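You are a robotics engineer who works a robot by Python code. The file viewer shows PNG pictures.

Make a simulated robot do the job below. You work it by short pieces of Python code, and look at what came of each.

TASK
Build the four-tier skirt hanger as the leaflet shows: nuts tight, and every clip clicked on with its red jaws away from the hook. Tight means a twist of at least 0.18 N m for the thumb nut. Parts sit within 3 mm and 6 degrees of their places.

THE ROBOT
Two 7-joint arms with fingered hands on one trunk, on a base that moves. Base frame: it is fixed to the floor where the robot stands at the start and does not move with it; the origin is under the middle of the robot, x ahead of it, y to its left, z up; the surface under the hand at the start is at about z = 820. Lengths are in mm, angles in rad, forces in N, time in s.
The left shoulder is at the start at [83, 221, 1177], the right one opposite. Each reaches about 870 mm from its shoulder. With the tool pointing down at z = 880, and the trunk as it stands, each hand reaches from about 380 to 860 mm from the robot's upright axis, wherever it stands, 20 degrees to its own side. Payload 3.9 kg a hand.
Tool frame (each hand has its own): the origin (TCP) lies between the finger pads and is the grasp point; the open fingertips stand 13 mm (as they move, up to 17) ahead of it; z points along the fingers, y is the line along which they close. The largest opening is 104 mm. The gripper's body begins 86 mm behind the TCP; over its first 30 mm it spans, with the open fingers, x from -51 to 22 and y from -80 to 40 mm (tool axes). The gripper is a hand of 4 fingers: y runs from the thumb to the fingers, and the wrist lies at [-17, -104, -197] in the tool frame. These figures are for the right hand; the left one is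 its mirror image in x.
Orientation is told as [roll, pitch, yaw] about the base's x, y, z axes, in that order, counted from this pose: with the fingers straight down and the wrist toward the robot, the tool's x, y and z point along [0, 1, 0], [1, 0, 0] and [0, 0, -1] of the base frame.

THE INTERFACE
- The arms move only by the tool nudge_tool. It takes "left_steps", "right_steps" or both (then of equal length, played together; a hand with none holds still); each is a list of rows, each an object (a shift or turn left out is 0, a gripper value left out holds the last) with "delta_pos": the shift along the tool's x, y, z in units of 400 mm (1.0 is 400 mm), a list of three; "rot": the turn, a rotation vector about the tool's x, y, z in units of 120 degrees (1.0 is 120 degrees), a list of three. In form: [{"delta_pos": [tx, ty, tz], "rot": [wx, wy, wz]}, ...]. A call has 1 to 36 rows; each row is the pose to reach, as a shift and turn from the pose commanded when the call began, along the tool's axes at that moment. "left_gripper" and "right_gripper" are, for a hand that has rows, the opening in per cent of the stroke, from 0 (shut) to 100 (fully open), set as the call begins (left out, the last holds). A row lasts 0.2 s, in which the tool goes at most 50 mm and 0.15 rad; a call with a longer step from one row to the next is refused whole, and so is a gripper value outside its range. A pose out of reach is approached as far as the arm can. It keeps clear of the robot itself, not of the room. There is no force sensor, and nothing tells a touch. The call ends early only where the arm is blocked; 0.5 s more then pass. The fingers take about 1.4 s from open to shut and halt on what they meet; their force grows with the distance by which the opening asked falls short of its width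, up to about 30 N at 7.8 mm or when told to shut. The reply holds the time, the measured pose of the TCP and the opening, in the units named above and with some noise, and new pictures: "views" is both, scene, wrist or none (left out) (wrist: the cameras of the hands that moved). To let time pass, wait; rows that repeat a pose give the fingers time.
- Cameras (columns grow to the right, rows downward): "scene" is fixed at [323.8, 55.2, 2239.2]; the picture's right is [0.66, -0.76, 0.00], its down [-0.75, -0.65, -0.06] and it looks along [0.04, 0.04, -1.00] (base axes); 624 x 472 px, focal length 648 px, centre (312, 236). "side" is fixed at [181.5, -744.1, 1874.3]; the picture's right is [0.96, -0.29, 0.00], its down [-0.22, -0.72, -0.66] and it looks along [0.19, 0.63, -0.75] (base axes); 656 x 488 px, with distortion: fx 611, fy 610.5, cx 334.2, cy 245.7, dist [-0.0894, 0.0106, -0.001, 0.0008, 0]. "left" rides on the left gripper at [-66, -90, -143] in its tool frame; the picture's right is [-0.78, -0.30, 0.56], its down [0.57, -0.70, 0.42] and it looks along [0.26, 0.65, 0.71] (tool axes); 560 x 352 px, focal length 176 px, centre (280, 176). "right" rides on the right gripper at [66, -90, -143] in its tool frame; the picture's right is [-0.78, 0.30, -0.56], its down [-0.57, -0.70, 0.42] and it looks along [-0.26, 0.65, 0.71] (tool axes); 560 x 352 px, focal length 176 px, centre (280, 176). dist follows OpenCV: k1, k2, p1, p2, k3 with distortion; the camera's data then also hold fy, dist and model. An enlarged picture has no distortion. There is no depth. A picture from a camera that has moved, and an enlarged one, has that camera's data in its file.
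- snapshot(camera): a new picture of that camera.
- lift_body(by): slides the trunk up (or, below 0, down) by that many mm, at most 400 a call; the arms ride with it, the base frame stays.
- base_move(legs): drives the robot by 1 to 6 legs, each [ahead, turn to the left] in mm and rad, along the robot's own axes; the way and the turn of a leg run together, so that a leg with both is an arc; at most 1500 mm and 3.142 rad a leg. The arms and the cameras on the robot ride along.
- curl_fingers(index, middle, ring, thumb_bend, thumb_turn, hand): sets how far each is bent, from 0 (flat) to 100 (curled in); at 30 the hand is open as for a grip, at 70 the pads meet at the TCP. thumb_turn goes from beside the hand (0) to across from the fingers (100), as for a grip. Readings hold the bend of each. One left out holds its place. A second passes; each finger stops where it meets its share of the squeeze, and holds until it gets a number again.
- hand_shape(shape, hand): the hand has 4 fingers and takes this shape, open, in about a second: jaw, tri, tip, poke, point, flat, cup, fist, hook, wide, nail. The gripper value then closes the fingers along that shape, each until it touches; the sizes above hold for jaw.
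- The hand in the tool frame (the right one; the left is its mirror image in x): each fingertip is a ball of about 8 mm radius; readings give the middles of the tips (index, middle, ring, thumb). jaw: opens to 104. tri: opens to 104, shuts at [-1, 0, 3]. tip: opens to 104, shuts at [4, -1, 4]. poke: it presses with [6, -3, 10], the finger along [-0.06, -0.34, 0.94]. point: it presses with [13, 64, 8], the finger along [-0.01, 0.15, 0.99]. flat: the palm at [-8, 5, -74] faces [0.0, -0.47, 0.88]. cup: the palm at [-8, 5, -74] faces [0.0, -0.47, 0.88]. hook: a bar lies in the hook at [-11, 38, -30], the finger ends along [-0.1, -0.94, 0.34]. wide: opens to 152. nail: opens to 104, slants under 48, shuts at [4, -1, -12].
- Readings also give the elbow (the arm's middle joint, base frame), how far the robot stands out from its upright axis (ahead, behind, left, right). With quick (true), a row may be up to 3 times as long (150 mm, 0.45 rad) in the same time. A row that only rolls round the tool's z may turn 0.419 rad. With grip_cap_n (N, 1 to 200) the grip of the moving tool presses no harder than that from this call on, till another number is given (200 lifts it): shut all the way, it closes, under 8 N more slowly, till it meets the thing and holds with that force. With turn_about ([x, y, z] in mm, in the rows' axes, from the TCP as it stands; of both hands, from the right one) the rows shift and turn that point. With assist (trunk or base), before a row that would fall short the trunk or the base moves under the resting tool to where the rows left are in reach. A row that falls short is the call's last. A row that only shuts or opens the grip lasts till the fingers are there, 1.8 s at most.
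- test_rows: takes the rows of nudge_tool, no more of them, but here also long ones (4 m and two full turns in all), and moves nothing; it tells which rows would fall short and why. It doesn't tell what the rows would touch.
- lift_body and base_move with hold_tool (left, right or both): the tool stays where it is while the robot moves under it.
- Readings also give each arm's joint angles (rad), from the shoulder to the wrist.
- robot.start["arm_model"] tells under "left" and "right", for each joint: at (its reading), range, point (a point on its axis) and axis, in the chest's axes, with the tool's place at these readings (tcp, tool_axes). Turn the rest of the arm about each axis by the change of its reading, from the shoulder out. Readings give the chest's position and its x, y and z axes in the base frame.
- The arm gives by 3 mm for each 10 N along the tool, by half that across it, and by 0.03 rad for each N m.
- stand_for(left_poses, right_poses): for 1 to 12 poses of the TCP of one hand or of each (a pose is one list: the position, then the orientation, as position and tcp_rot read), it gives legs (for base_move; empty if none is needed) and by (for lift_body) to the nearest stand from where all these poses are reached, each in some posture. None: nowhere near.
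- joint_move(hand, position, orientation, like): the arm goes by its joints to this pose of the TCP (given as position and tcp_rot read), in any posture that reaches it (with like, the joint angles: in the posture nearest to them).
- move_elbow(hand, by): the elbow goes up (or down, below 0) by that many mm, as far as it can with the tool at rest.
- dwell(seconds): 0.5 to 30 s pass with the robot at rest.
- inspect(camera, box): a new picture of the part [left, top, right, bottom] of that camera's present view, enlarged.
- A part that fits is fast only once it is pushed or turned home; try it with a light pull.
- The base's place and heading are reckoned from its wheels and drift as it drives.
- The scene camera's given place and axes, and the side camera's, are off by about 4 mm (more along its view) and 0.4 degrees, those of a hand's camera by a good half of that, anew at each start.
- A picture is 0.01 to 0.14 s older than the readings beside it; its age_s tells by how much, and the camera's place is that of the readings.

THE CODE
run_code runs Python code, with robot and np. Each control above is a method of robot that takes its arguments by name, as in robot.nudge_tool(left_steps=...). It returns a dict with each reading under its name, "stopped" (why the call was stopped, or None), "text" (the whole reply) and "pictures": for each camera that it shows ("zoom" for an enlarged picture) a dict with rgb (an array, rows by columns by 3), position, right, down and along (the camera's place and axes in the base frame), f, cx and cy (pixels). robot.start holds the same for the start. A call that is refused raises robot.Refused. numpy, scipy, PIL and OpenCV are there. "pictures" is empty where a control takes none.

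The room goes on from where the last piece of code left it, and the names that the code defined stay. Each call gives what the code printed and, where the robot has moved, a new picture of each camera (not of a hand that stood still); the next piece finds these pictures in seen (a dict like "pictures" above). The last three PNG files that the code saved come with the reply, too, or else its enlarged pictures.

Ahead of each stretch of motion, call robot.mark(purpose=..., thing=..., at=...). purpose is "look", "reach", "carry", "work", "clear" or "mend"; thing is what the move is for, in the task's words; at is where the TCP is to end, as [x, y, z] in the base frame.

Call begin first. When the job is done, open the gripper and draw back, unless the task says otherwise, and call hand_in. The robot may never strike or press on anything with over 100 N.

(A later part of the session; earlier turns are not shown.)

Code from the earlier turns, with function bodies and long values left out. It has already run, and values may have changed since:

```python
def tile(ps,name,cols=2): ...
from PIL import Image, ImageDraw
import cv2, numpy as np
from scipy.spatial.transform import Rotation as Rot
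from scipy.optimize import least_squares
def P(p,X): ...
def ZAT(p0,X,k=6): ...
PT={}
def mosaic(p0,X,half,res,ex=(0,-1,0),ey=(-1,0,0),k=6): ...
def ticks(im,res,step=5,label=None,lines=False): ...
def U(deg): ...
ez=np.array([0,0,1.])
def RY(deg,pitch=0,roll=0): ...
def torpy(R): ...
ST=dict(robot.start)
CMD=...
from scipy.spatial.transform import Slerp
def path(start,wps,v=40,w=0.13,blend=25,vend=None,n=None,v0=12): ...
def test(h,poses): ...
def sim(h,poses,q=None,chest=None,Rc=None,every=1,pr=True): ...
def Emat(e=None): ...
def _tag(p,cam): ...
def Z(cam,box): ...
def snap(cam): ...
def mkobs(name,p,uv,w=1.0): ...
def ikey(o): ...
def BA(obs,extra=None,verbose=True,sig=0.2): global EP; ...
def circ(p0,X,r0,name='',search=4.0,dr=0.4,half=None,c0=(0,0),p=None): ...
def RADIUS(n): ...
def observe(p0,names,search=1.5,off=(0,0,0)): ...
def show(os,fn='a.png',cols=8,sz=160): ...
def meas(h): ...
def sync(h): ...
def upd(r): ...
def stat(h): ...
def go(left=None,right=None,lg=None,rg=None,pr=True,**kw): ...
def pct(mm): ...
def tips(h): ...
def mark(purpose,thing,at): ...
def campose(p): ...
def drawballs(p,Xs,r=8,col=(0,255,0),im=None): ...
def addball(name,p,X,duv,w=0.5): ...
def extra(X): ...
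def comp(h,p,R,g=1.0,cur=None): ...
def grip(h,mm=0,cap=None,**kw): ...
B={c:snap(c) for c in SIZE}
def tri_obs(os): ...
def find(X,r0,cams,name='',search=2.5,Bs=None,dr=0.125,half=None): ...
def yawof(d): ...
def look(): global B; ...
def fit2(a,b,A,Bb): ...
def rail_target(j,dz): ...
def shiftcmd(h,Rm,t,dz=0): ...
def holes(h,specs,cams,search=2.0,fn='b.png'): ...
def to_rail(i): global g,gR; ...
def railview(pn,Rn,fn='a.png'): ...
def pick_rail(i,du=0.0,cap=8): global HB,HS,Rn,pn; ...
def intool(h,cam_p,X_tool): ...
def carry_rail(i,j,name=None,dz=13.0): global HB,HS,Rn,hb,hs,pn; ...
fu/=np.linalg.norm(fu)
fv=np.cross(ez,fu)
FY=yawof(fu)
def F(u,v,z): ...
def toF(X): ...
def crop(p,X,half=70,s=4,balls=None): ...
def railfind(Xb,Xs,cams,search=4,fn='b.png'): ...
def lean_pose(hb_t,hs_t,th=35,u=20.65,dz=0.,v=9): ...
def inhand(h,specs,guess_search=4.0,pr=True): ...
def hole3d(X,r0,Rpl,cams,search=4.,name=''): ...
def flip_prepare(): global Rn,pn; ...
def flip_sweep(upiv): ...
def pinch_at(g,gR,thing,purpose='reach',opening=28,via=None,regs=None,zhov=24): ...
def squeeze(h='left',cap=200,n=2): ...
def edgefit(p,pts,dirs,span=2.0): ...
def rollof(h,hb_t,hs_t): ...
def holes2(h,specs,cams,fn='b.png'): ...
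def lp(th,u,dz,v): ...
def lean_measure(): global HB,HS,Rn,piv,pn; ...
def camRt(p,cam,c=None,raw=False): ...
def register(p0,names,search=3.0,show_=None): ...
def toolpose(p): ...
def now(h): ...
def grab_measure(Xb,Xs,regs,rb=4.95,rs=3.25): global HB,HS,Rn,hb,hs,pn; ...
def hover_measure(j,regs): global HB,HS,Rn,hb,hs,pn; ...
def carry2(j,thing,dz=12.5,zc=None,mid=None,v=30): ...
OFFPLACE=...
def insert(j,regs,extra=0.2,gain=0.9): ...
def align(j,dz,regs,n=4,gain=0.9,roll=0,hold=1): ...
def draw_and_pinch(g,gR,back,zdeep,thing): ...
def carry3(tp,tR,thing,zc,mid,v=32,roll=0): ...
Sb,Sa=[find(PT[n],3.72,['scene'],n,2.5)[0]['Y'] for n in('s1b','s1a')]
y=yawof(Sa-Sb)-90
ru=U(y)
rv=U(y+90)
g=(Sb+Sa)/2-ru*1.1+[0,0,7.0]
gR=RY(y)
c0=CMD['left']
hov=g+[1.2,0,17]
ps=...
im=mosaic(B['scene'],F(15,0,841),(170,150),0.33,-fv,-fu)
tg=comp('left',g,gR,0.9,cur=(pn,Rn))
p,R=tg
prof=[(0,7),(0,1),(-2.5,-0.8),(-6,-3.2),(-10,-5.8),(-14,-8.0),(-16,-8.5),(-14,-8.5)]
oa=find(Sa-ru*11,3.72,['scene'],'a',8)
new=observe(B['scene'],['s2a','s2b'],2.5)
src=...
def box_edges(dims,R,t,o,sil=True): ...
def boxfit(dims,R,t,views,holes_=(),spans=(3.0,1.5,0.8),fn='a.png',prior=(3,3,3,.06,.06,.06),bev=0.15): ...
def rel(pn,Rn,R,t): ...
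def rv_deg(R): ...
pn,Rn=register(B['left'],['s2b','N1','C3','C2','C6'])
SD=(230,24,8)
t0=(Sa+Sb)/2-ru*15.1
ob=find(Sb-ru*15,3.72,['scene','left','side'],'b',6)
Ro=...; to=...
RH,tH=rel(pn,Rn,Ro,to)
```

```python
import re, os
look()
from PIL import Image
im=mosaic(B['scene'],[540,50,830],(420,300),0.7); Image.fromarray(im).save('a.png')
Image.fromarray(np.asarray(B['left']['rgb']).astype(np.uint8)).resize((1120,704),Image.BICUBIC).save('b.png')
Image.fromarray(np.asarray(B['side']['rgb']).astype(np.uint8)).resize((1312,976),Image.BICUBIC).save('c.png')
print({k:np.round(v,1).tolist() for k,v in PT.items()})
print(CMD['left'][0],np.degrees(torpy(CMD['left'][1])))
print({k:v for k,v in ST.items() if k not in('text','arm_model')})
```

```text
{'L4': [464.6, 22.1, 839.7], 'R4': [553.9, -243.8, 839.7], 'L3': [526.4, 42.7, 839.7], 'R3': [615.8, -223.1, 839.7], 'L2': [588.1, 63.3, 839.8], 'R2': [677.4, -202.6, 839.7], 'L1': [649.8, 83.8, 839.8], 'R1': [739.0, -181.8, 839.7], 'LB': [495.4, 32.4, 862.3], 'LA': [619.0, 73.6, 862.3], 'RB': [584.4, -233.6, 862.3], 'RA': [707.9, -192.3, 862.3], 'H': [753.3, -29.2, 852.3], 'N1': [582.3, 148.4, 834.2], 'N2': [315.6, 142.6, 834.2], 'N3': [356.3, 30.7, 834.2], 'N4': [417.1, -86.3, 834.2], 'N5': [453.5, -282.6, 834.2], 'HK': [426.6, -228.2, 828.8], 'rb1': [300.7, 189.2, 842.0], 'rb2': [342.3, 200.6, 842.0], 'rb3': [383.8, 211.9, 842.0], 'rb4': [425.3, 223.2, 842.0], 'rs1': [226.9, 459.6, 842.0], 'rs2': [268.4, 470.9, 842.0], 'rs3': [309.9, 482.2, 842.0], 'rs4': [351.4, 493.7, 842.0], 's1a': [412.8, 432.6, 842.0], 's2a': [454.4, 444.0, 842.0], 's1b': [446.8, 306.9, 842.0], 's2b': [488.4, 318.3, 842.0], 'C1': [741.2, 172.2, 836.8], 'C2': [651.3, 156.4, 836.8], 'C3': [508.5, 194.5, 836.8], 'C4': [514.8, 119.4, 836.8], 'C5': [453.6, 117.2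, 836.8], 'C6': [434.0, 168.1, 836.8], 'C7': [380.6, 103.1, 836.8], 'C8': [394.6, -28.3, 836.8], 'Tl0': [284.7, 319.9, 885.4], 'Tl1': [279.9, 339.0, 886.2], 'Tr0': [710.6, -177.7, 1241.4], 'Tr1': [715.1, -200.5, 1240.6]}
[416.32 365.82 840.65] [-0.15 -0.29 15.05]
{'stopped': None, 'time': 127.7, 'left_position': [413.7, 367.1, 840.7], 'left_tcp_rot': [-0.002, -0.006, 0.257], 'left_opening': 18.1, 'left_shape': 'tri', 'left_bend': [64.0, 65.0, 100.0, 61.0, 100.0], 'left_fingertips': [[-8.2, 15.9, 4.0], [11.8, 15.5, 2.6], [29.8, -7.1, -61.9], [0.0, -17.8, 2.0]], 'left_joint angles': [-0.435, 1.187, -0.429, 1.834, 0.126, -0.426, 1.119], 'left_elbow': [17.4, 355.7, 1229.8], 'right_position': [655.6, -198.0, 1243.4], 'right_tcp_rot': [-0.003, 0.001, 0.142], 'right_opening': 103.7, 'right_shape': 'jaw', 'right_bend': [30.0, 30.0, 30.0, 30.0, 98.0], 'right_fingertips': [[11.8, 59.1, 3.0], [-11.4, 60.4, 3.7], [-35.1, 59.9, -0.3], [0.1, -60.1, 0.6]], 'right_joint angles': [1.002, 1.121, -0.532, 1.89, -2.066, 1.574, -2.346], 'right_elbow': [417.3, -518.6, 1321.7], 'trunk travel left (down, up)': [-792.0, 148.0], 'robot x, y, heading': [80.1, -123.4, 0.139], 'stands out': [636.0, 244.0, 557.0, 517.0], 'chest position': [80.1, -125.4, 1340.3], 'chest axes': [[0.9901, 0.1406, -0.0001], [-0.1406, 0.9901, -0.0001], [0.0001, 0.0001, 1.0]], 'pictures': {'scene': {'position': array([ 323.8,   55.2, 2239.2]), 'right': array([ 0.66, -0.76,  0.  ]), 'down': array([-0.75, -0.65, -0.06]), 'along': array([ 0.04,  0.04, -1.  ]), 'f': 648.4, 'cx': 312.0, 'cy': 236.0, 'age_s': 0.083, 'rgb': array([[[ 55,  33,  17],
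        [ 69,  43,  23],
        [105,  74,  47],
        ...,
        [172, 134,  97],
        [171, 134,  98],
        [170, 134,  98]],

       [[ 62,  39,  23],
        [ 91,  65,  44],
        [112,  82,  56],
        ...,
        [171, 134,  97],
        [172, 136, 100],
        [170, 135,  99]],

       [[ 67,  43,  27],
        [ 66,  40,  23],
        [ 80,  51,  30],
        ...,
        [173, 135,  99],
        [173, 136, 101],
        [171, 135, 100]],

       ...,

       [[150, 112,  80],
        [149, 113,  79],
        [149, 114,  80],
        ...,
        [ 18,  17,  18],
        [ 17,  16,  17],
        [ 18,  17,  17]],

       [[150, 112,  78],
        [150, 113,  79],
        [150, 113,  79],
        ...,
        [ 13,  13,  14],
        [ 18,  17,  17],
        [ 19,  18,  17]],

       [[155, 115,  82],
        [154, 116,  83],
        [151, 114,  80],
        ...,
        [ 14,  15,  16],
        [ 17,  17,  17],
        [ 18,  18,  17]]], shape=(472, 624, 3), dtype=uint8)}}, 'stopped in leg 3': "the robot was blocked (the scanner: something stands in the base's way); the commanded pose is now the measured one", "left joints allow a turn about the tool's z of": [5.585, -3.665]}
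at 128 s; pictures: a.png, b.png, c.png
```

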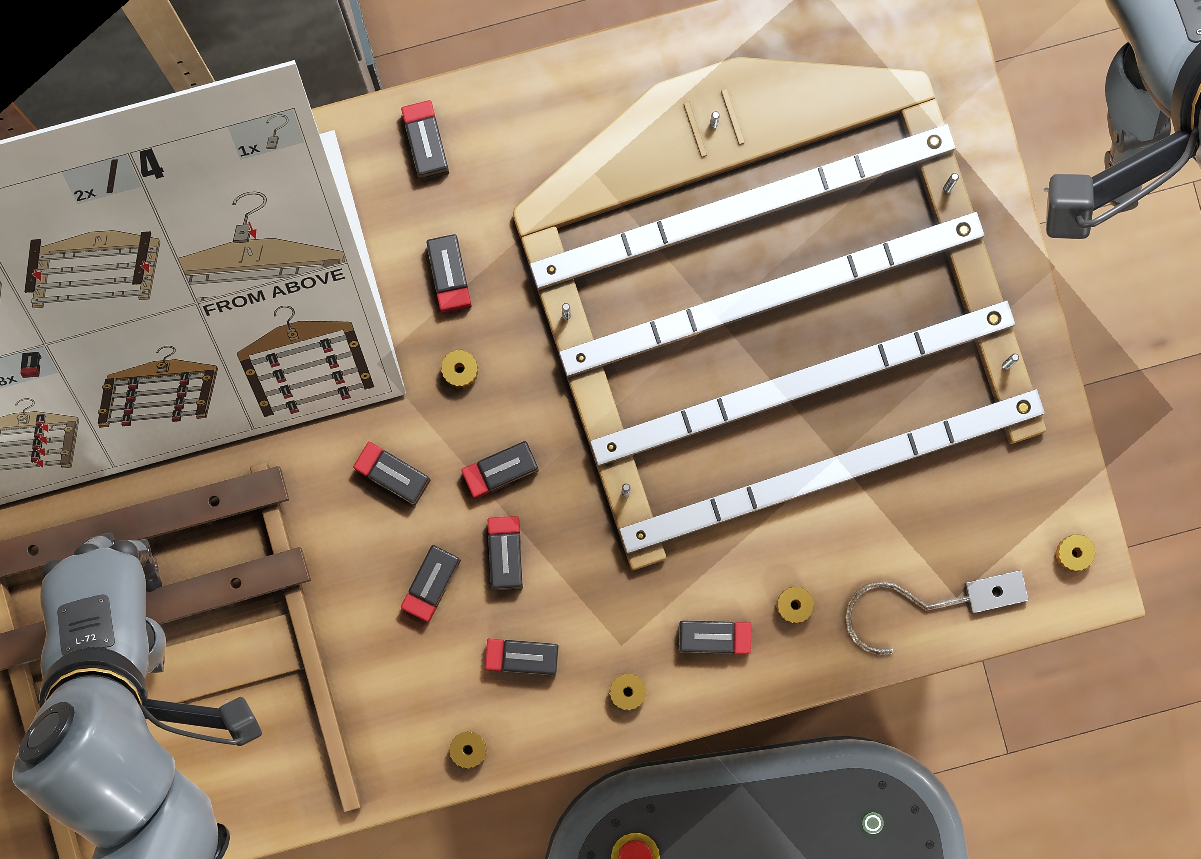

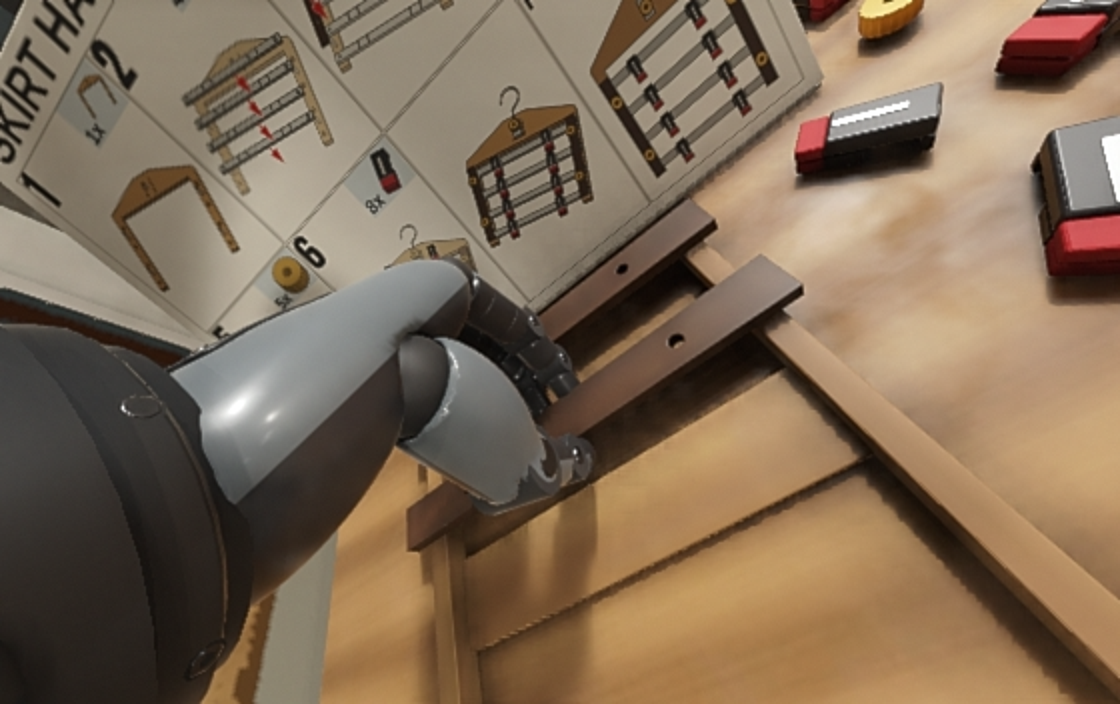

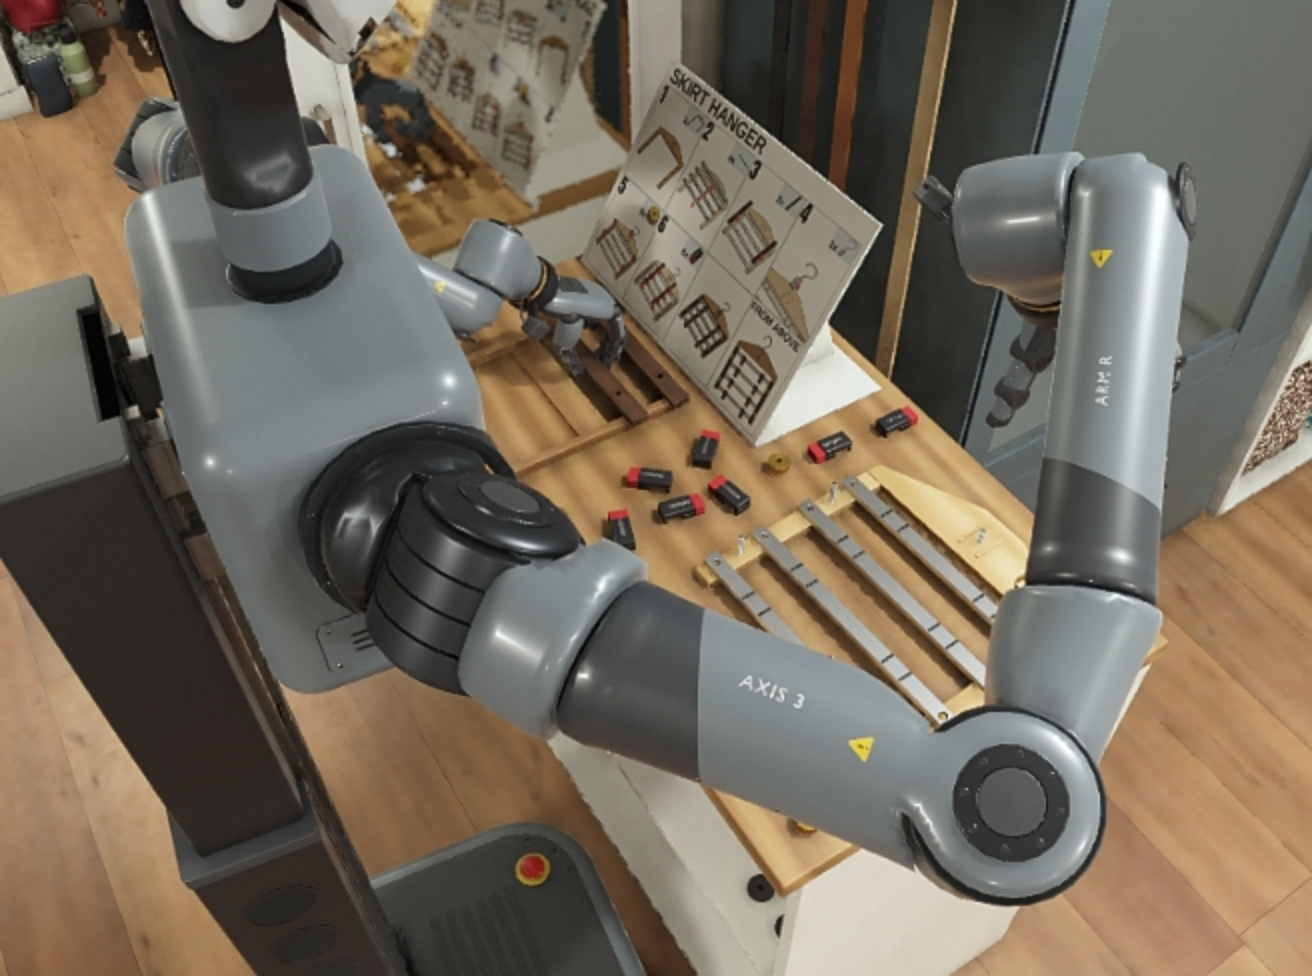

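```python
h='left'
def Robj(yaw): # object x along yaw, z down
    x=U(yaw); z=-ez; return np.c_[x,np.cross(z,x),z]
LFA=np.array([569,185,821.]); LFB=np.array([459,588,821.]); LFC=np.array([715,222,1086.])
le1=(LFB-LFA)/np.linalg.norm(LFB-LFA); le2=(LFC-LFA)-((LFC-LFA)@le1)*le1; LH=np.linalg.norm(le2); le2/=LH
def leafd(X):
    X=np.atleast_2d(X); a=np.clip((X-LFA)@le1,0,420); b=np.clip((X-LFA)@le2,0,LH); return np.linalg.norm(X-(LFA+a[:,None]*le1+b[:,None]*le2),axis=1)
def tool_for(Rw,tw,RH,tH):
    R=Rw@RH.T; return tw-R@tH,R
mid=(PT['LA']+PT['LB'])/2
tp,tR=tool_for(Robj(FY),np.r_[mid[:2],862.4+8+4.0],RH,tH)
print(tp,np.degrees(torpy(tR)),OFFPLACE)
p0,R0_=CMD[h]
wps=[(p0+[0,0,22],R0_),(np.array([418,300,888.]),RY(5)),(np.array([470,150,892.]),RY(-40)),(tp-OFFPLACE+[-5,5,12],tR),(tp-OFFPLACE,tR)]
ps=path(CMD[h],wps,v=32,w=0.09,blend=25,v0=8,vend=5)
print(len(ps))
cs=np.array([[x,y,z] for x in np.linspace(-115,115,11) for y in(-12,12) for z in (0,8)])
for p,R in ps:
    W=p+(tH+cs@RH.T)@R.T; print(p.round(),round(np.degrees(torpy(R)[2])),'leaf %.0f'%leafd(W).min(),'low %.0f'%W[:,2].min())
print(test(h,ps)['text'][-400:])
```

```text
[558.84  51.98 872.72] [  0.17  -1.61 -72.85] (array([-1.5, -0.7, -0.3]), array([ 0.,  0., -0.]))
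Traceback (most recent call last):
  File "code93", line 15, in <module>
    ps=path(CMD[h],wps,v=32,w=0.09,blend=25,v0=8,vend=5)
ValueError: operands could not be broadcast together with shapes (408,1) (2,3)
at 128 s; pictures: none, as the robot has not moved
```

```python
OFF=np.array(OFFPLACE[0]); print(OFFPLACE)
wps=[(p0+[0,0,22],R0_),(np.array([418,300,888.]),RY(5)),(np.array([470,150,892.]),RY(-40)),(tp-OFF+[-5,5,12],tR),(tp-OFF,tR)]
ps=path(CMD[h],wps,v=32,w=0.09,blend=25,v0=8,vend=5)
print(len(ps))
cs=np.array([[x,y,z] for x in np.linspace(-115,115,11) for y in(-12,12) for z in (0,8)])
for p,R in ps:
    W=p+(tH+cs@RH.T)@R.T; print(p.round(),round(np.degrees(torpy(R)[2])),'leaf %.0f'%leafd(W).min(),'low %.0f'%W[:,2].min())
print(test(h,ps)['text'][-400:])
print(sim(h,ps,every=4))
```

```text
(array([-1.5, -0.7, -0.3]), array([ 0.,  0., -0.]))
21
[416. 365. 854.] 15 leaf 91 low 847
[417. 347. 870.] 12 leaf 99 low 863
[418. 318. 881.] 8 leaf 103 low 874
[421. 293. 888.] 3 leaf 101 low 881
[426. 276. 889.] -2 leaf 93 low 882
[432. 260. 889.] -7 leaf 84 low 882
[438. 243. 890.] -12 leaf 76 low 883
[443. 227. 890.] -17 leaf 68 low 883
[449. 210. 890.] -22 leaf 60 low 884
[455. 193. 891.] -27 leaf 53 low 884
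[461. 177. 891.] -32 leaf 47 low 884
[467. 160. 892.] -37 leaf 41 low 885
[475. 145. 892.] -42 leaf 32 low 885
[488. 131. 891.] -47 leaf 21 low 884
[501. 117. 889.] -52 leaf 14 low 883
[514. 103. 888.] -57 leaf 15 low 882
[526.  89. 887.] -62 leaf 40 low 881
[539.  75. 886.] -67 leaf 67 low 880
[549.  64. 885.] -70 leaf 89 low 878
[557.  56. 880.] -73 leaf 103 low 874
[560.  53. 873.] -73 leaf 108 low 867
every row is in reach
left fingertips at the last pose, as now bent (base frame): [[556.0, 35.0, 870.0], [574.0, 40.0, 870.0], [585.0, 69.0, 933.0], [553.0, 70.0, 870.0]]
3 [421. 293. 888.] 3 [-0.45  1.34 -0.46  2.07  0.15 -0.47  1.07] elbow [  26.  371. 1266.] 
7 [443. 227. 890.] -17 [-0.14  1.41 -0.76  2.11  0.29 -0.39  0.82] elbow [  76.  385. 1274.] 
11 [467. 160. 892.] -37 [ 0.29  1.41 -1.13  2.13  0.59 -0.36  0.43] elbow [ 140.  389. 1277.] 
15 [514. 103. 888.] -57 [ 0.78  1.26 -1.47  2.01  1.18 -0.35 -0.16] elbow [ 233.  371. 1283.] 
19 [557.  56. 880.] -73 [ 0.96  1.02 -1.49  1.76  1.72 -0.5  -0.76] elbow [ 299.  332. 1270.] 
20 [560.  53. 873.] -73 [ 0.95  1.   -1.49  1.73  1.72 -0.49 -0.78] elbow [ 303.  327. 1265.] 
(array([ 0.95,  1.  , -1.49,  1.73,  1.72, -0.49, -0.78]), (0.38, 4, 10))
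at 128 s; pictures: scene, side
```

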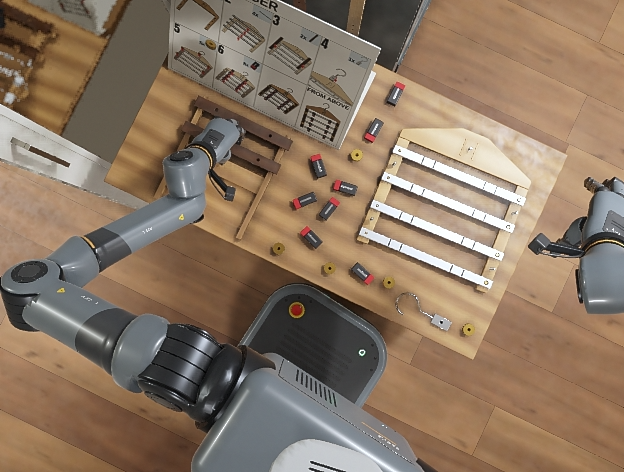

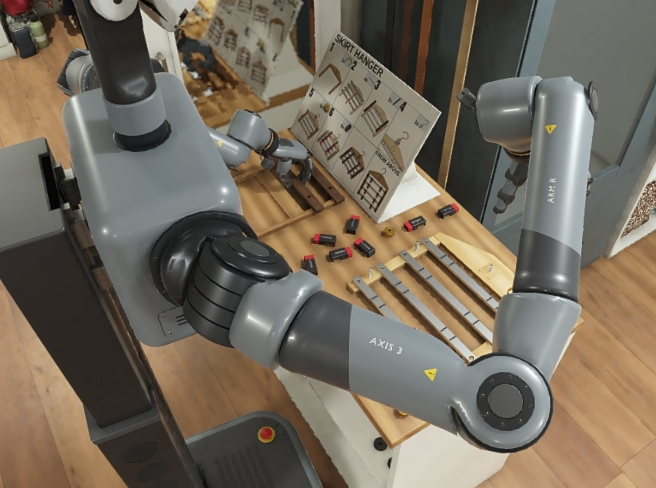

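```python
wps=[(p0+[0,0,34],R0_),(np.array([405,280,888.]),RY(3)),(np.array([435,110,892.]),RY(-48)),(np.array([500,45,890.]),RY(-68)),(tp-OFF+[-4,0,12],tR),(tp-OFF,tR)]
ps=path(CMD[h],wps,v=32,w=0.09,blend=22,v0=6,vend=5)
cl=[leafd(p+(tH+cs@RH.T)@R.T).min() for p,R in ps]; print(len(ps),np.round(cl),[p.round() for p,R in ps[:3]])
t_=test(h,ps)['text']; print(t_[:60]); print(sim(h,ps,pr=False))
assert min(cl)>35 and 'every row' in t_
mark('carry','cover strip',tp)
go(left=ps+[ps[-1]])
look()
pn,Rn=now(h); Rw,tw=Rn@RH,pn+Rn@tH
print(toF(tw),yawof(Rw[:,0]))
Image.fromarray(np.asarray(B['left']['rgb']).astype(np.uint8)).resize((1120,704),Image.BICUBIC).save('b.png')
Rw,tw=boxfit(SD,Rw,tw,[('scene',-115,-30),('scene',30,115),('side',-115,-30),('side',30,115),('left',-115,-20)],spans=(5,2.5,1.2,0.8))
print(toF(tw),yawof(Rw[:,0]),Rw[2])
```

```text
22 [ 91. 103. 109. 115. 114. 108. 102.  96.  90.  85.  81.  77.  74.  71.  64.  60.  61.  77.  93. 101. 106. 108.] [array([416., 366., 852.]), array([415., 357., 873.]), array([411., 328., 881.])]
every row is in reach
left fingertips at the last pose, as n
(array([ 1.  ,  1.  , -1.55,  1.73,  1.76, -0.46, -0.79]), (0.3, 4, 13))
t=132.8 left [559.7  53.4 871.8] rpy [  0.06  -1.26 -72.94] | meas-cmd [-0.64  0.72 -1.22] mrad [ 5.28  3.7  -1.58] | open 17.2
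[  1.03 141.47 873.47] 18.377988413027452
 boxfit: 95 edges, inliers 79, rms 0.20
[ -0.29 141.63 874.62] 19.11438788686628 [-0.02 -0.08 -1.  ]
at 133 s; pictures: scene, left, side, b.png, a.png
```

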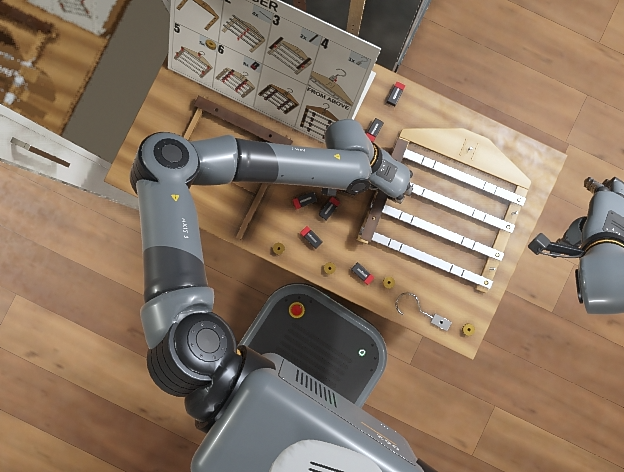

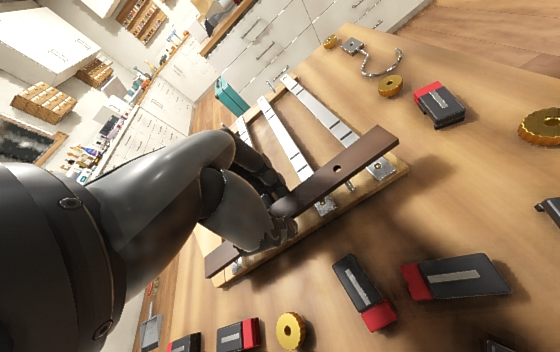

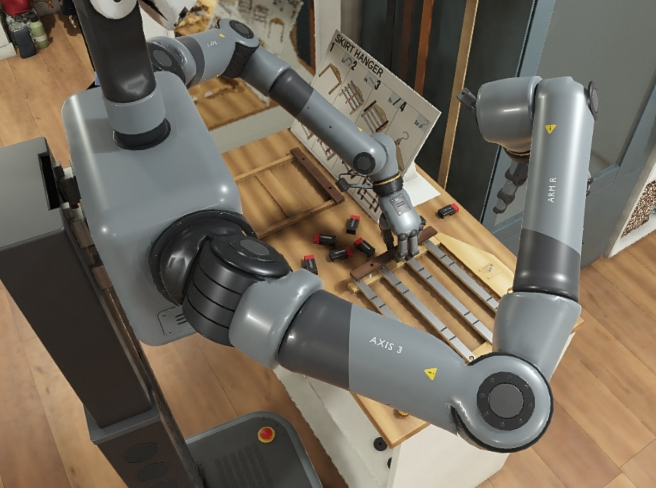

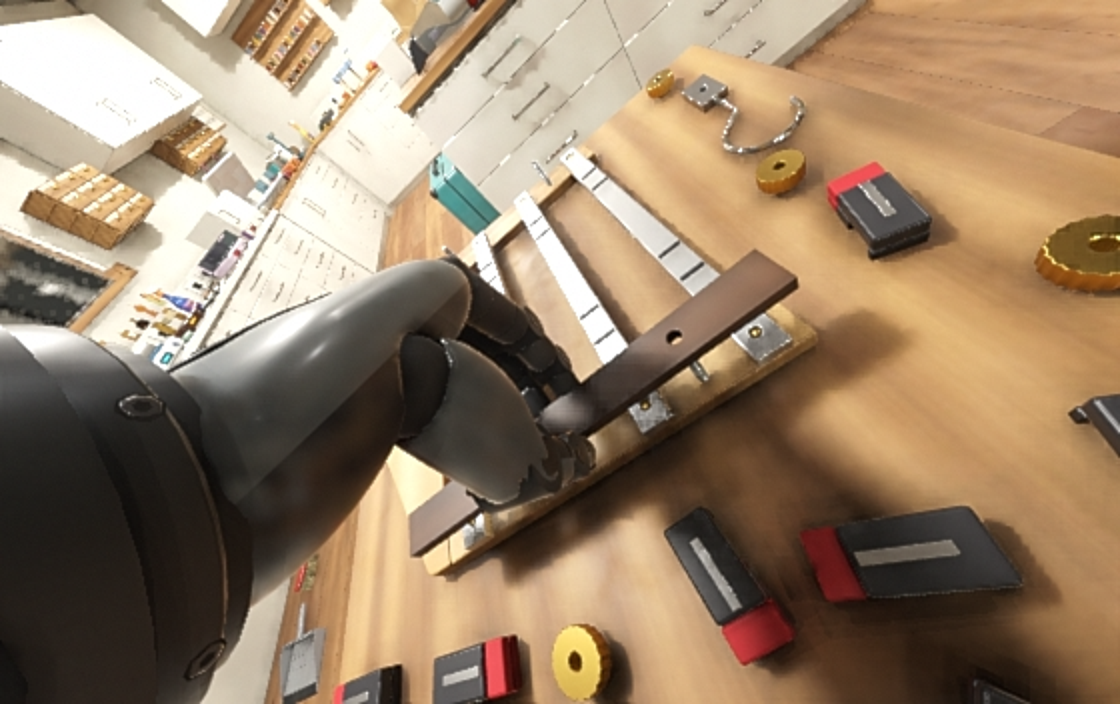

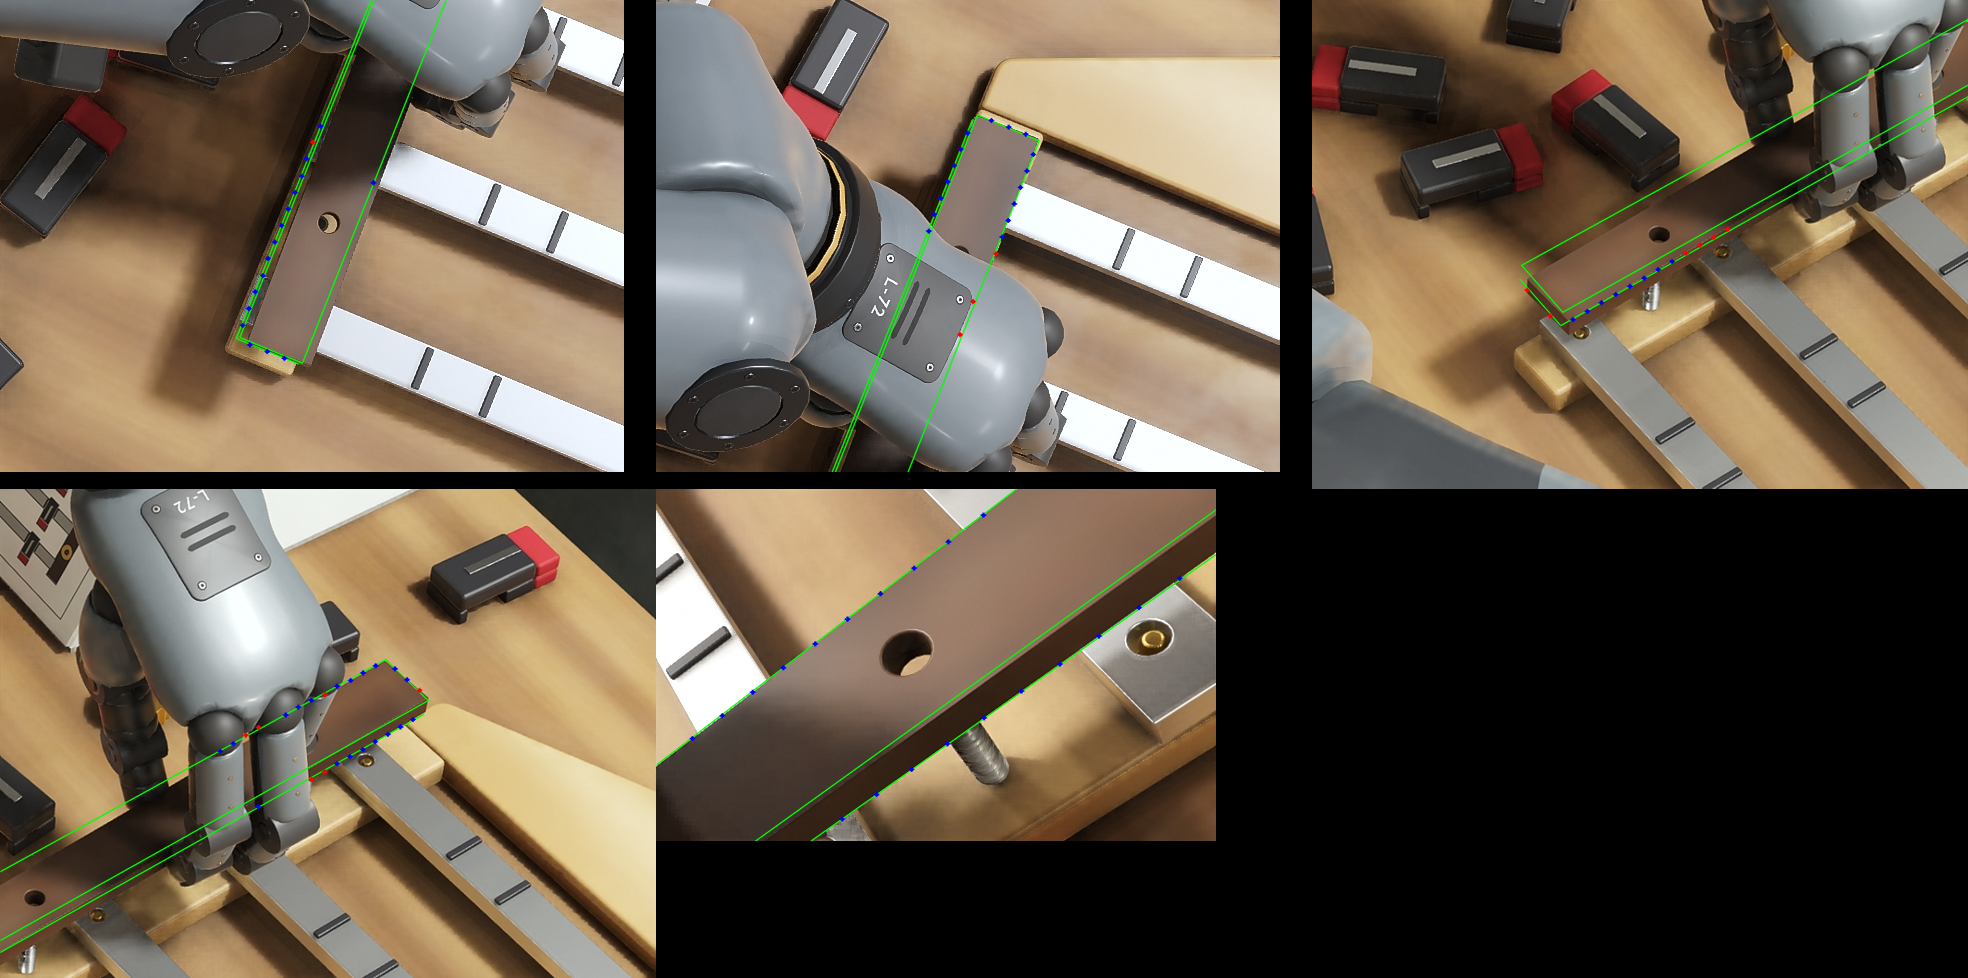

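```python
pn,Rn=register(B['left'],['N1','N3','N4','N5','HK','L4','RB','C8'],3.0,'c.png'); print(pn,np.degrees(torpy(Rn)))
Rw,tw=Rn@RH,pn+Rn@tH
Xh=tw+Rw@[-65,0,0]
for search in (6,1.5):
    os_=find(Xh,3.72,['scene','side','left'],'h',search); Xh,e=tri_obs(os_)
print(toF(Xh),e,[round(o['s']) for o in os_]); show(os_,'b.png',3,200)
# start: hole -65 at Xh, far end from previous fit
far=F(115,142.9,873.0)
x=(far-Xh)/np.linalg.norm(far-Xh); z=-ez+x*(x@ez); z/=np.linalg.norm(z); Rw=np.c_[x,np.cross(z,x),z]; tw=Xh+65*x
Rw,tw=boxfit(SD,Rw,tw,[('scene',-115,-30),('scene',65,115),('side',-115,-30),('side',60,115),('left',-115,-20)],[(np.array([-65,0,0.]),o) for o in os_],spans=(2,1.2,0.8))
print(toF(tw),yawof(Rw[:,0]),Rw[2],[toF(tw+Rw@[s,0,8]) for s in(-65,65)],toF(PT['LB']),toF(PT['LA']))
a,b=rel(pn,Rn,Rw,tw); print(b,rv_deg(a))
```

```text
reg [-0.52 -1.36  0.15] [0.35 2.33 0.51] res [0.12 0.1  0.21 0.19 0.26 0.03 0.   0.11]
[559.02  52.37 871.92] [  0.11  -1.39 -72.94]
[-65.1  138.39 873.74] [0.10802196397456207, 0.073866813680881, 0.07739210577650729] [13, 10, 13]
 boxfit: 110 edges, inliers 109, rms 0.17
[ -0.11 140.15 873.19] 20.05241071318884 [-0.01  0.01 -1.  ] [array([-65.16, 138.28, 865.88]), array([ 64.78, 141.84, 864.5 ])] [-65.38 140.28 862.27] [ 64.96 140.15 862.26]
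[-1.45 -1.05 -1.3 ] [ 0.72 -0.67 -3.  ]
at 133 s; pictures: c.png, b.png, a.png
```

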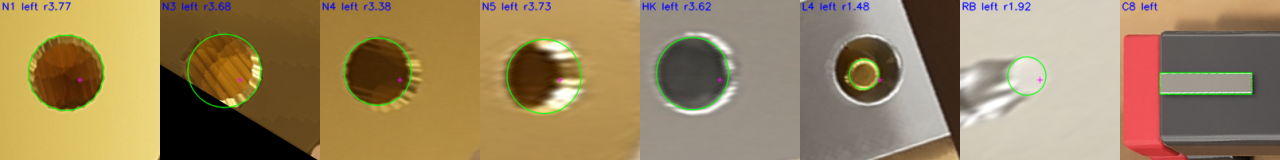

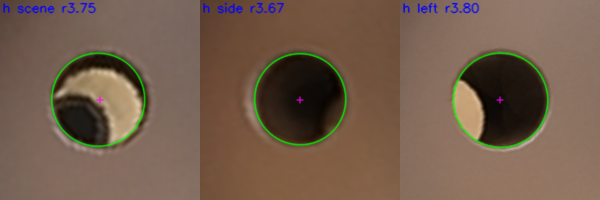

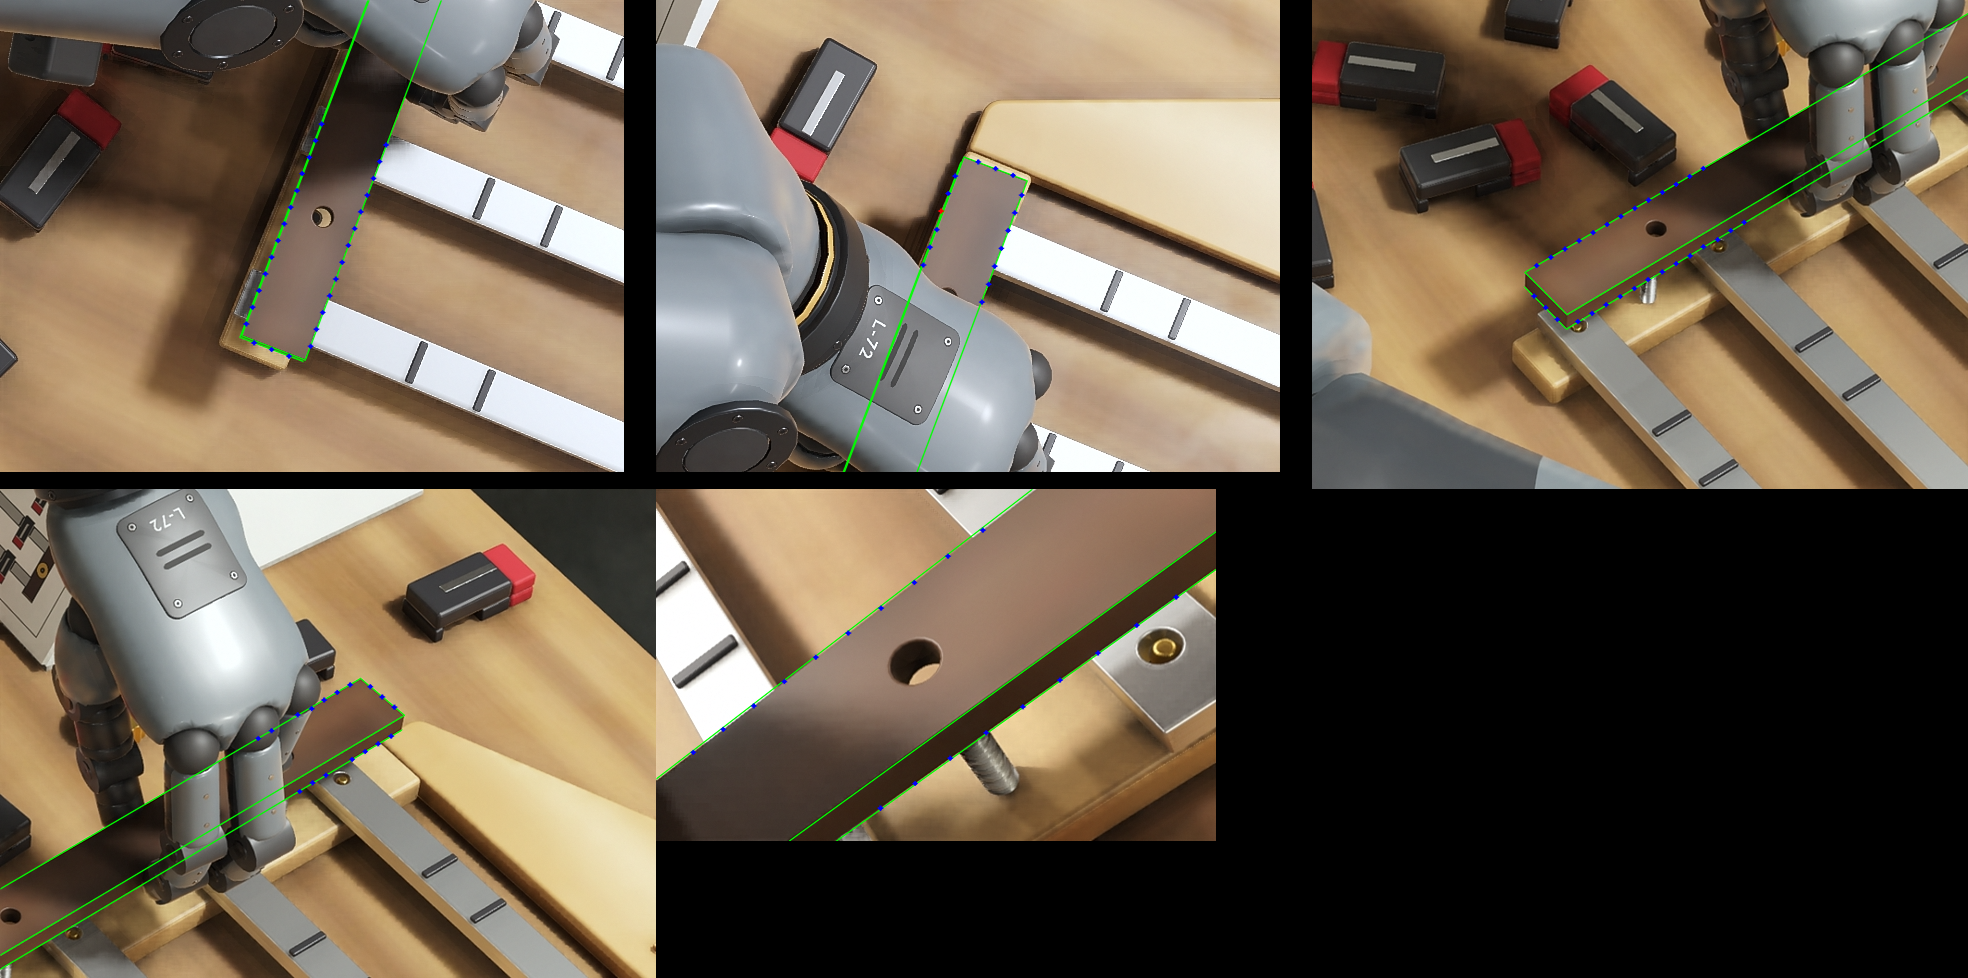

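```python
def strip_measure(h,RH,tH,views,regs,holes=((-65,['scene','side','left']),),spans=(2.5,1.2,0.8),hs=(4,1.5)):
    look(); pn,Rn=register(B[h],regs,3.0)
    Rw,tw=Rn@RH,pn+Rn@tH; H_=[]; allo=[]
    for s,cams in holes:
        Xh=tw+Rw@[s,0,0]
        for search in hs:
            os_=find(Xh,3.72,cams,'h',search)
            if len(os_)>1: Xh,e=tri_obs(os_)
        H_+=[(np.array([s,0,0.]),o) for o in os_]; allo+=os_
    if allo: show(allo,'b.png',len(allo),200)
    Rw,tw=boxfit(SD,Rw,tw,views,H_,spans=spans)
    print(' centre',toF(tw),'yaw %.2f'%yawof(Rw[:,0]),'tilt',np.degrees(Rw[2,:2]),'hole bottoms',[toF(tw+Rw@[s,0,8]) for s in(-65,65)])
    a,b=rel(pn,Rn,Rw,tw); print(' in hand',b,rv_deg(a)); return Rw,tw,a,b
def move_obj(h,Rw,tw,Rt,tt,gain=1.0):
    """command that moves the held thing from (Rw,tw) to (Rt,tt)"""
    Rm=Rot.from_rotvec(gain*Rot.from_matrix(Rt@Rw.T).as_rotvec()).as_matrix(); p,R=CMD[h]
    return Rm@(p-tw)+tw+gain*(tt-tw),Rm@R
def lin(a,b,n):
    sl=Slerp([0,1],Rot.from_matrix([a[1],b[1]])); return [(a[0]+(b[0]-a[0])*s,sl(s).as_matrix()) for s in np.arange(1,n+1)/n]
RH,tH=a,b
yawL=yawof(PT['LA']-PT['LB']); 
tgt=move_obj(h,Rw,tw,Robj(yawL),np.r_[mid[:2],862.3+8+1.3])
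go(left=lin(CMD[h],tgt,4)+[tgt])
VL=[('scene',-115,-30),('scene',65,115),('side',-115,-30),('side',60,115),('left',-115,-20)]
RG=['N1','N4','N5','HK','RB','C8']
Rw,tw,RH,tH=strip_measure(h,RH,tH,VL,RG)
```

```text
t=133.9 left [559.3  51.8 869.8] rpy [  0.8   -1.03 -74.54] | meas-cmd [-0.92 -0.83 -1.65] mrad [-1.47 -1.44 -0.83] | open 17.2
 reg [ 0.45 -2.29 -0.87] [-0.77  0.35 -0.1 ] res [0.09 0.09 0.43 0.1  1.11 0.15]
 boxfit: 113 edges, inliers 113, rms 0.18
 centre [  0.09 139.38 872.07] yaw 18.42 tilt [0.18 0.83] hole bottoms [array([-64.89, 139.34, 863.87]), array([ 65.11, 139.19, 864.27])]
 in hand [-1.46 -1.13 -1.27] [ 0.27 -0.66 -2.9 ]
at 134 s; pictures: scene, side, b.png, a.png
```

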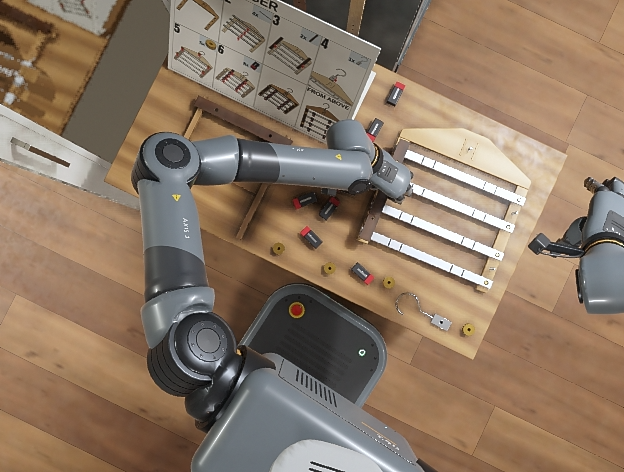

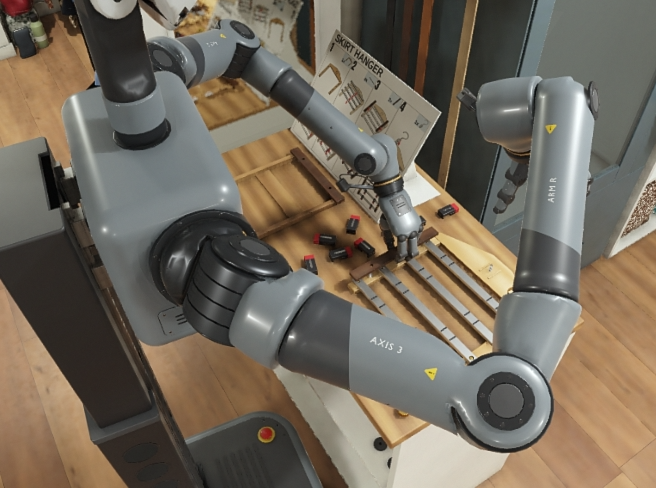

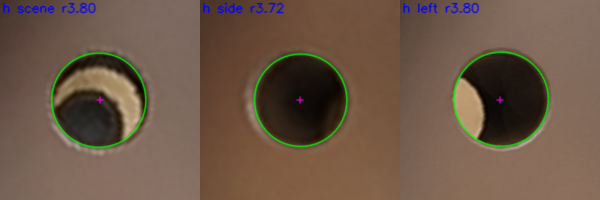

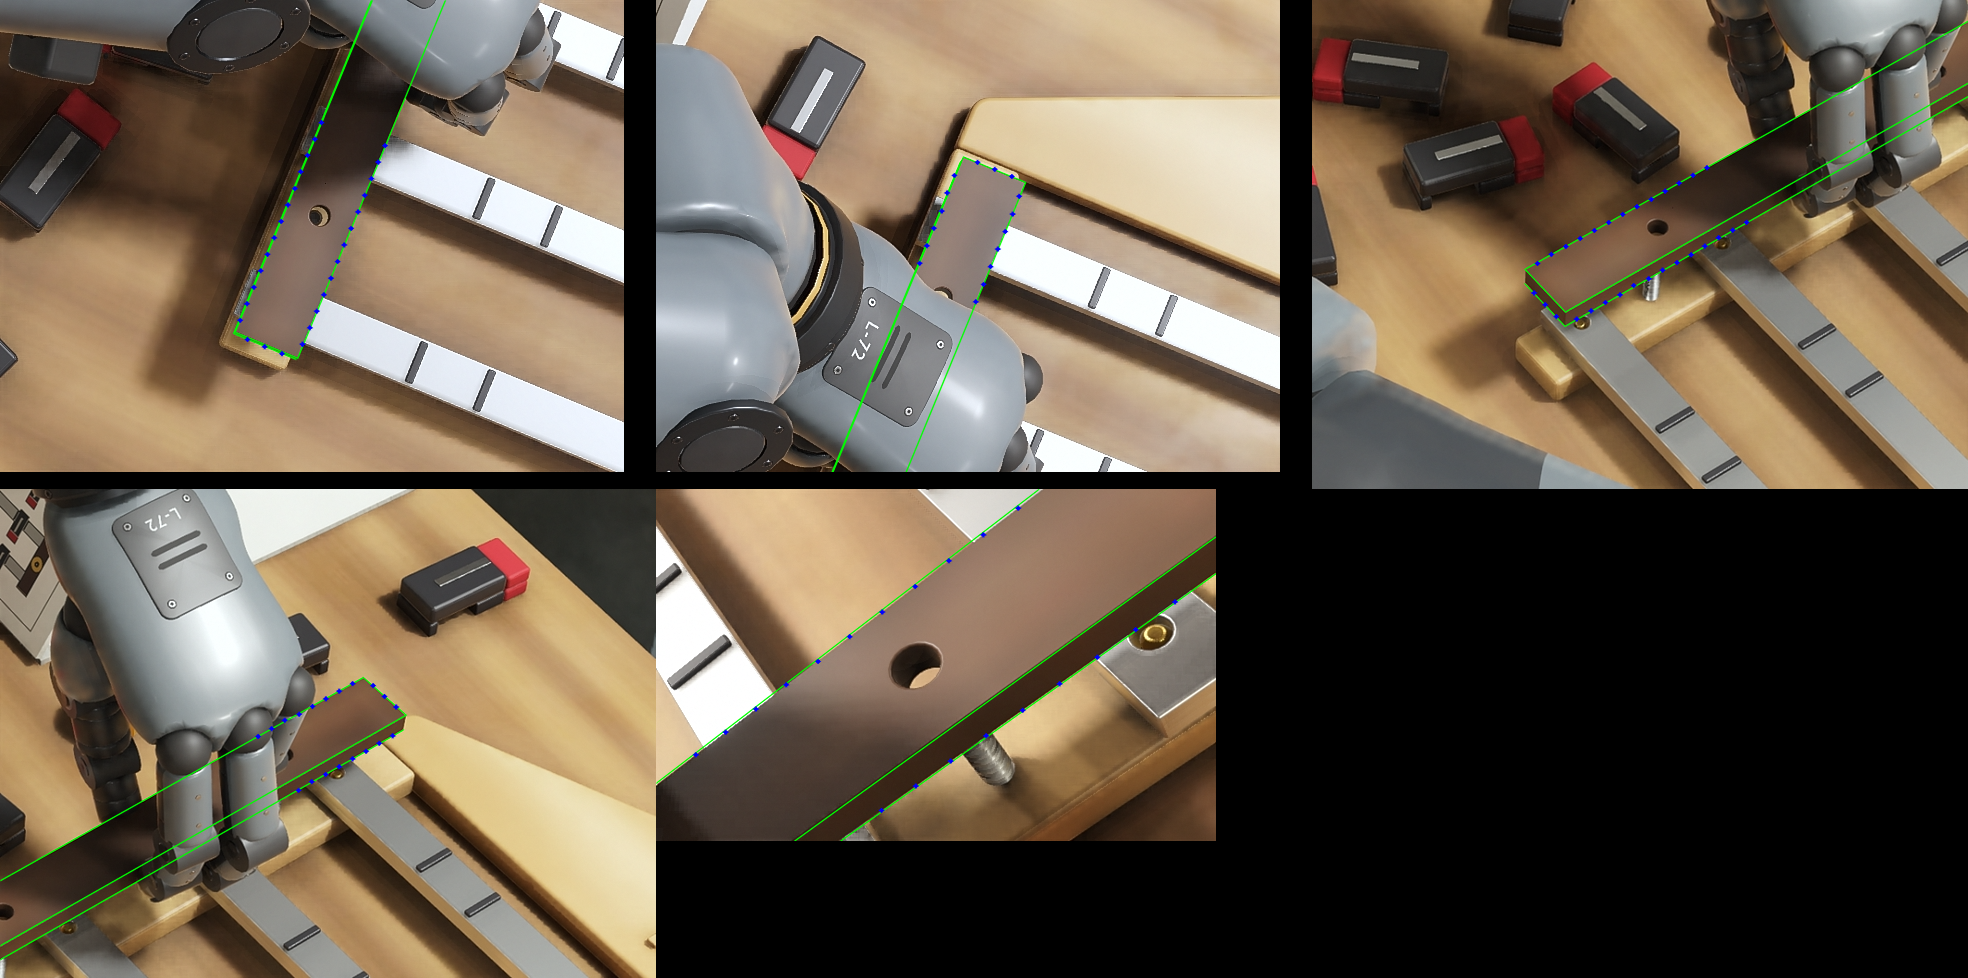

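```python
t1=move_obj(h,Rw,tw,Robj(yawL),np.r_[mid[:2],862.3+8+0.8])
t2=(t1[0]-[0,0,8],t1[1])
go(left=lin(CMD[h],t1,2)+lin(t1,t2,4))
RH0,tH0=RH,tH
Rw,tw,RH,tH=strip_measure(h,RH,tH,VL,RG,holes=())
```

```text
t=135.4 left [558.8  52.5 862.5] rpy [  0.4   -0.17 -74.54] | meas-cmd [-0.86 -0.84  0.04] mrad [-1.57  1.79 -1.04] | open 17.2
 reg [ 0.23 -1.46 -0.3 ] [-0.03  0.28  0.35] res [0.15 0.12 0.27 0.13 0.13 0.19]
 boxfit: 110 edges, inliers 107, rms 0.17
 centre [ -0.99 140.84 863.67] yaw 18.46 tilt [-0.26 -1.08] hole bottoms [array([-66.02, 141.01, 855.97]), array([ 63.98, 140.96, 855.38])]
 in hand [-1.42 -1.05 -1.46] [ 1.34 -0.71 -2.93]
at 135 s; pictures: scene, left, side, a.png
```

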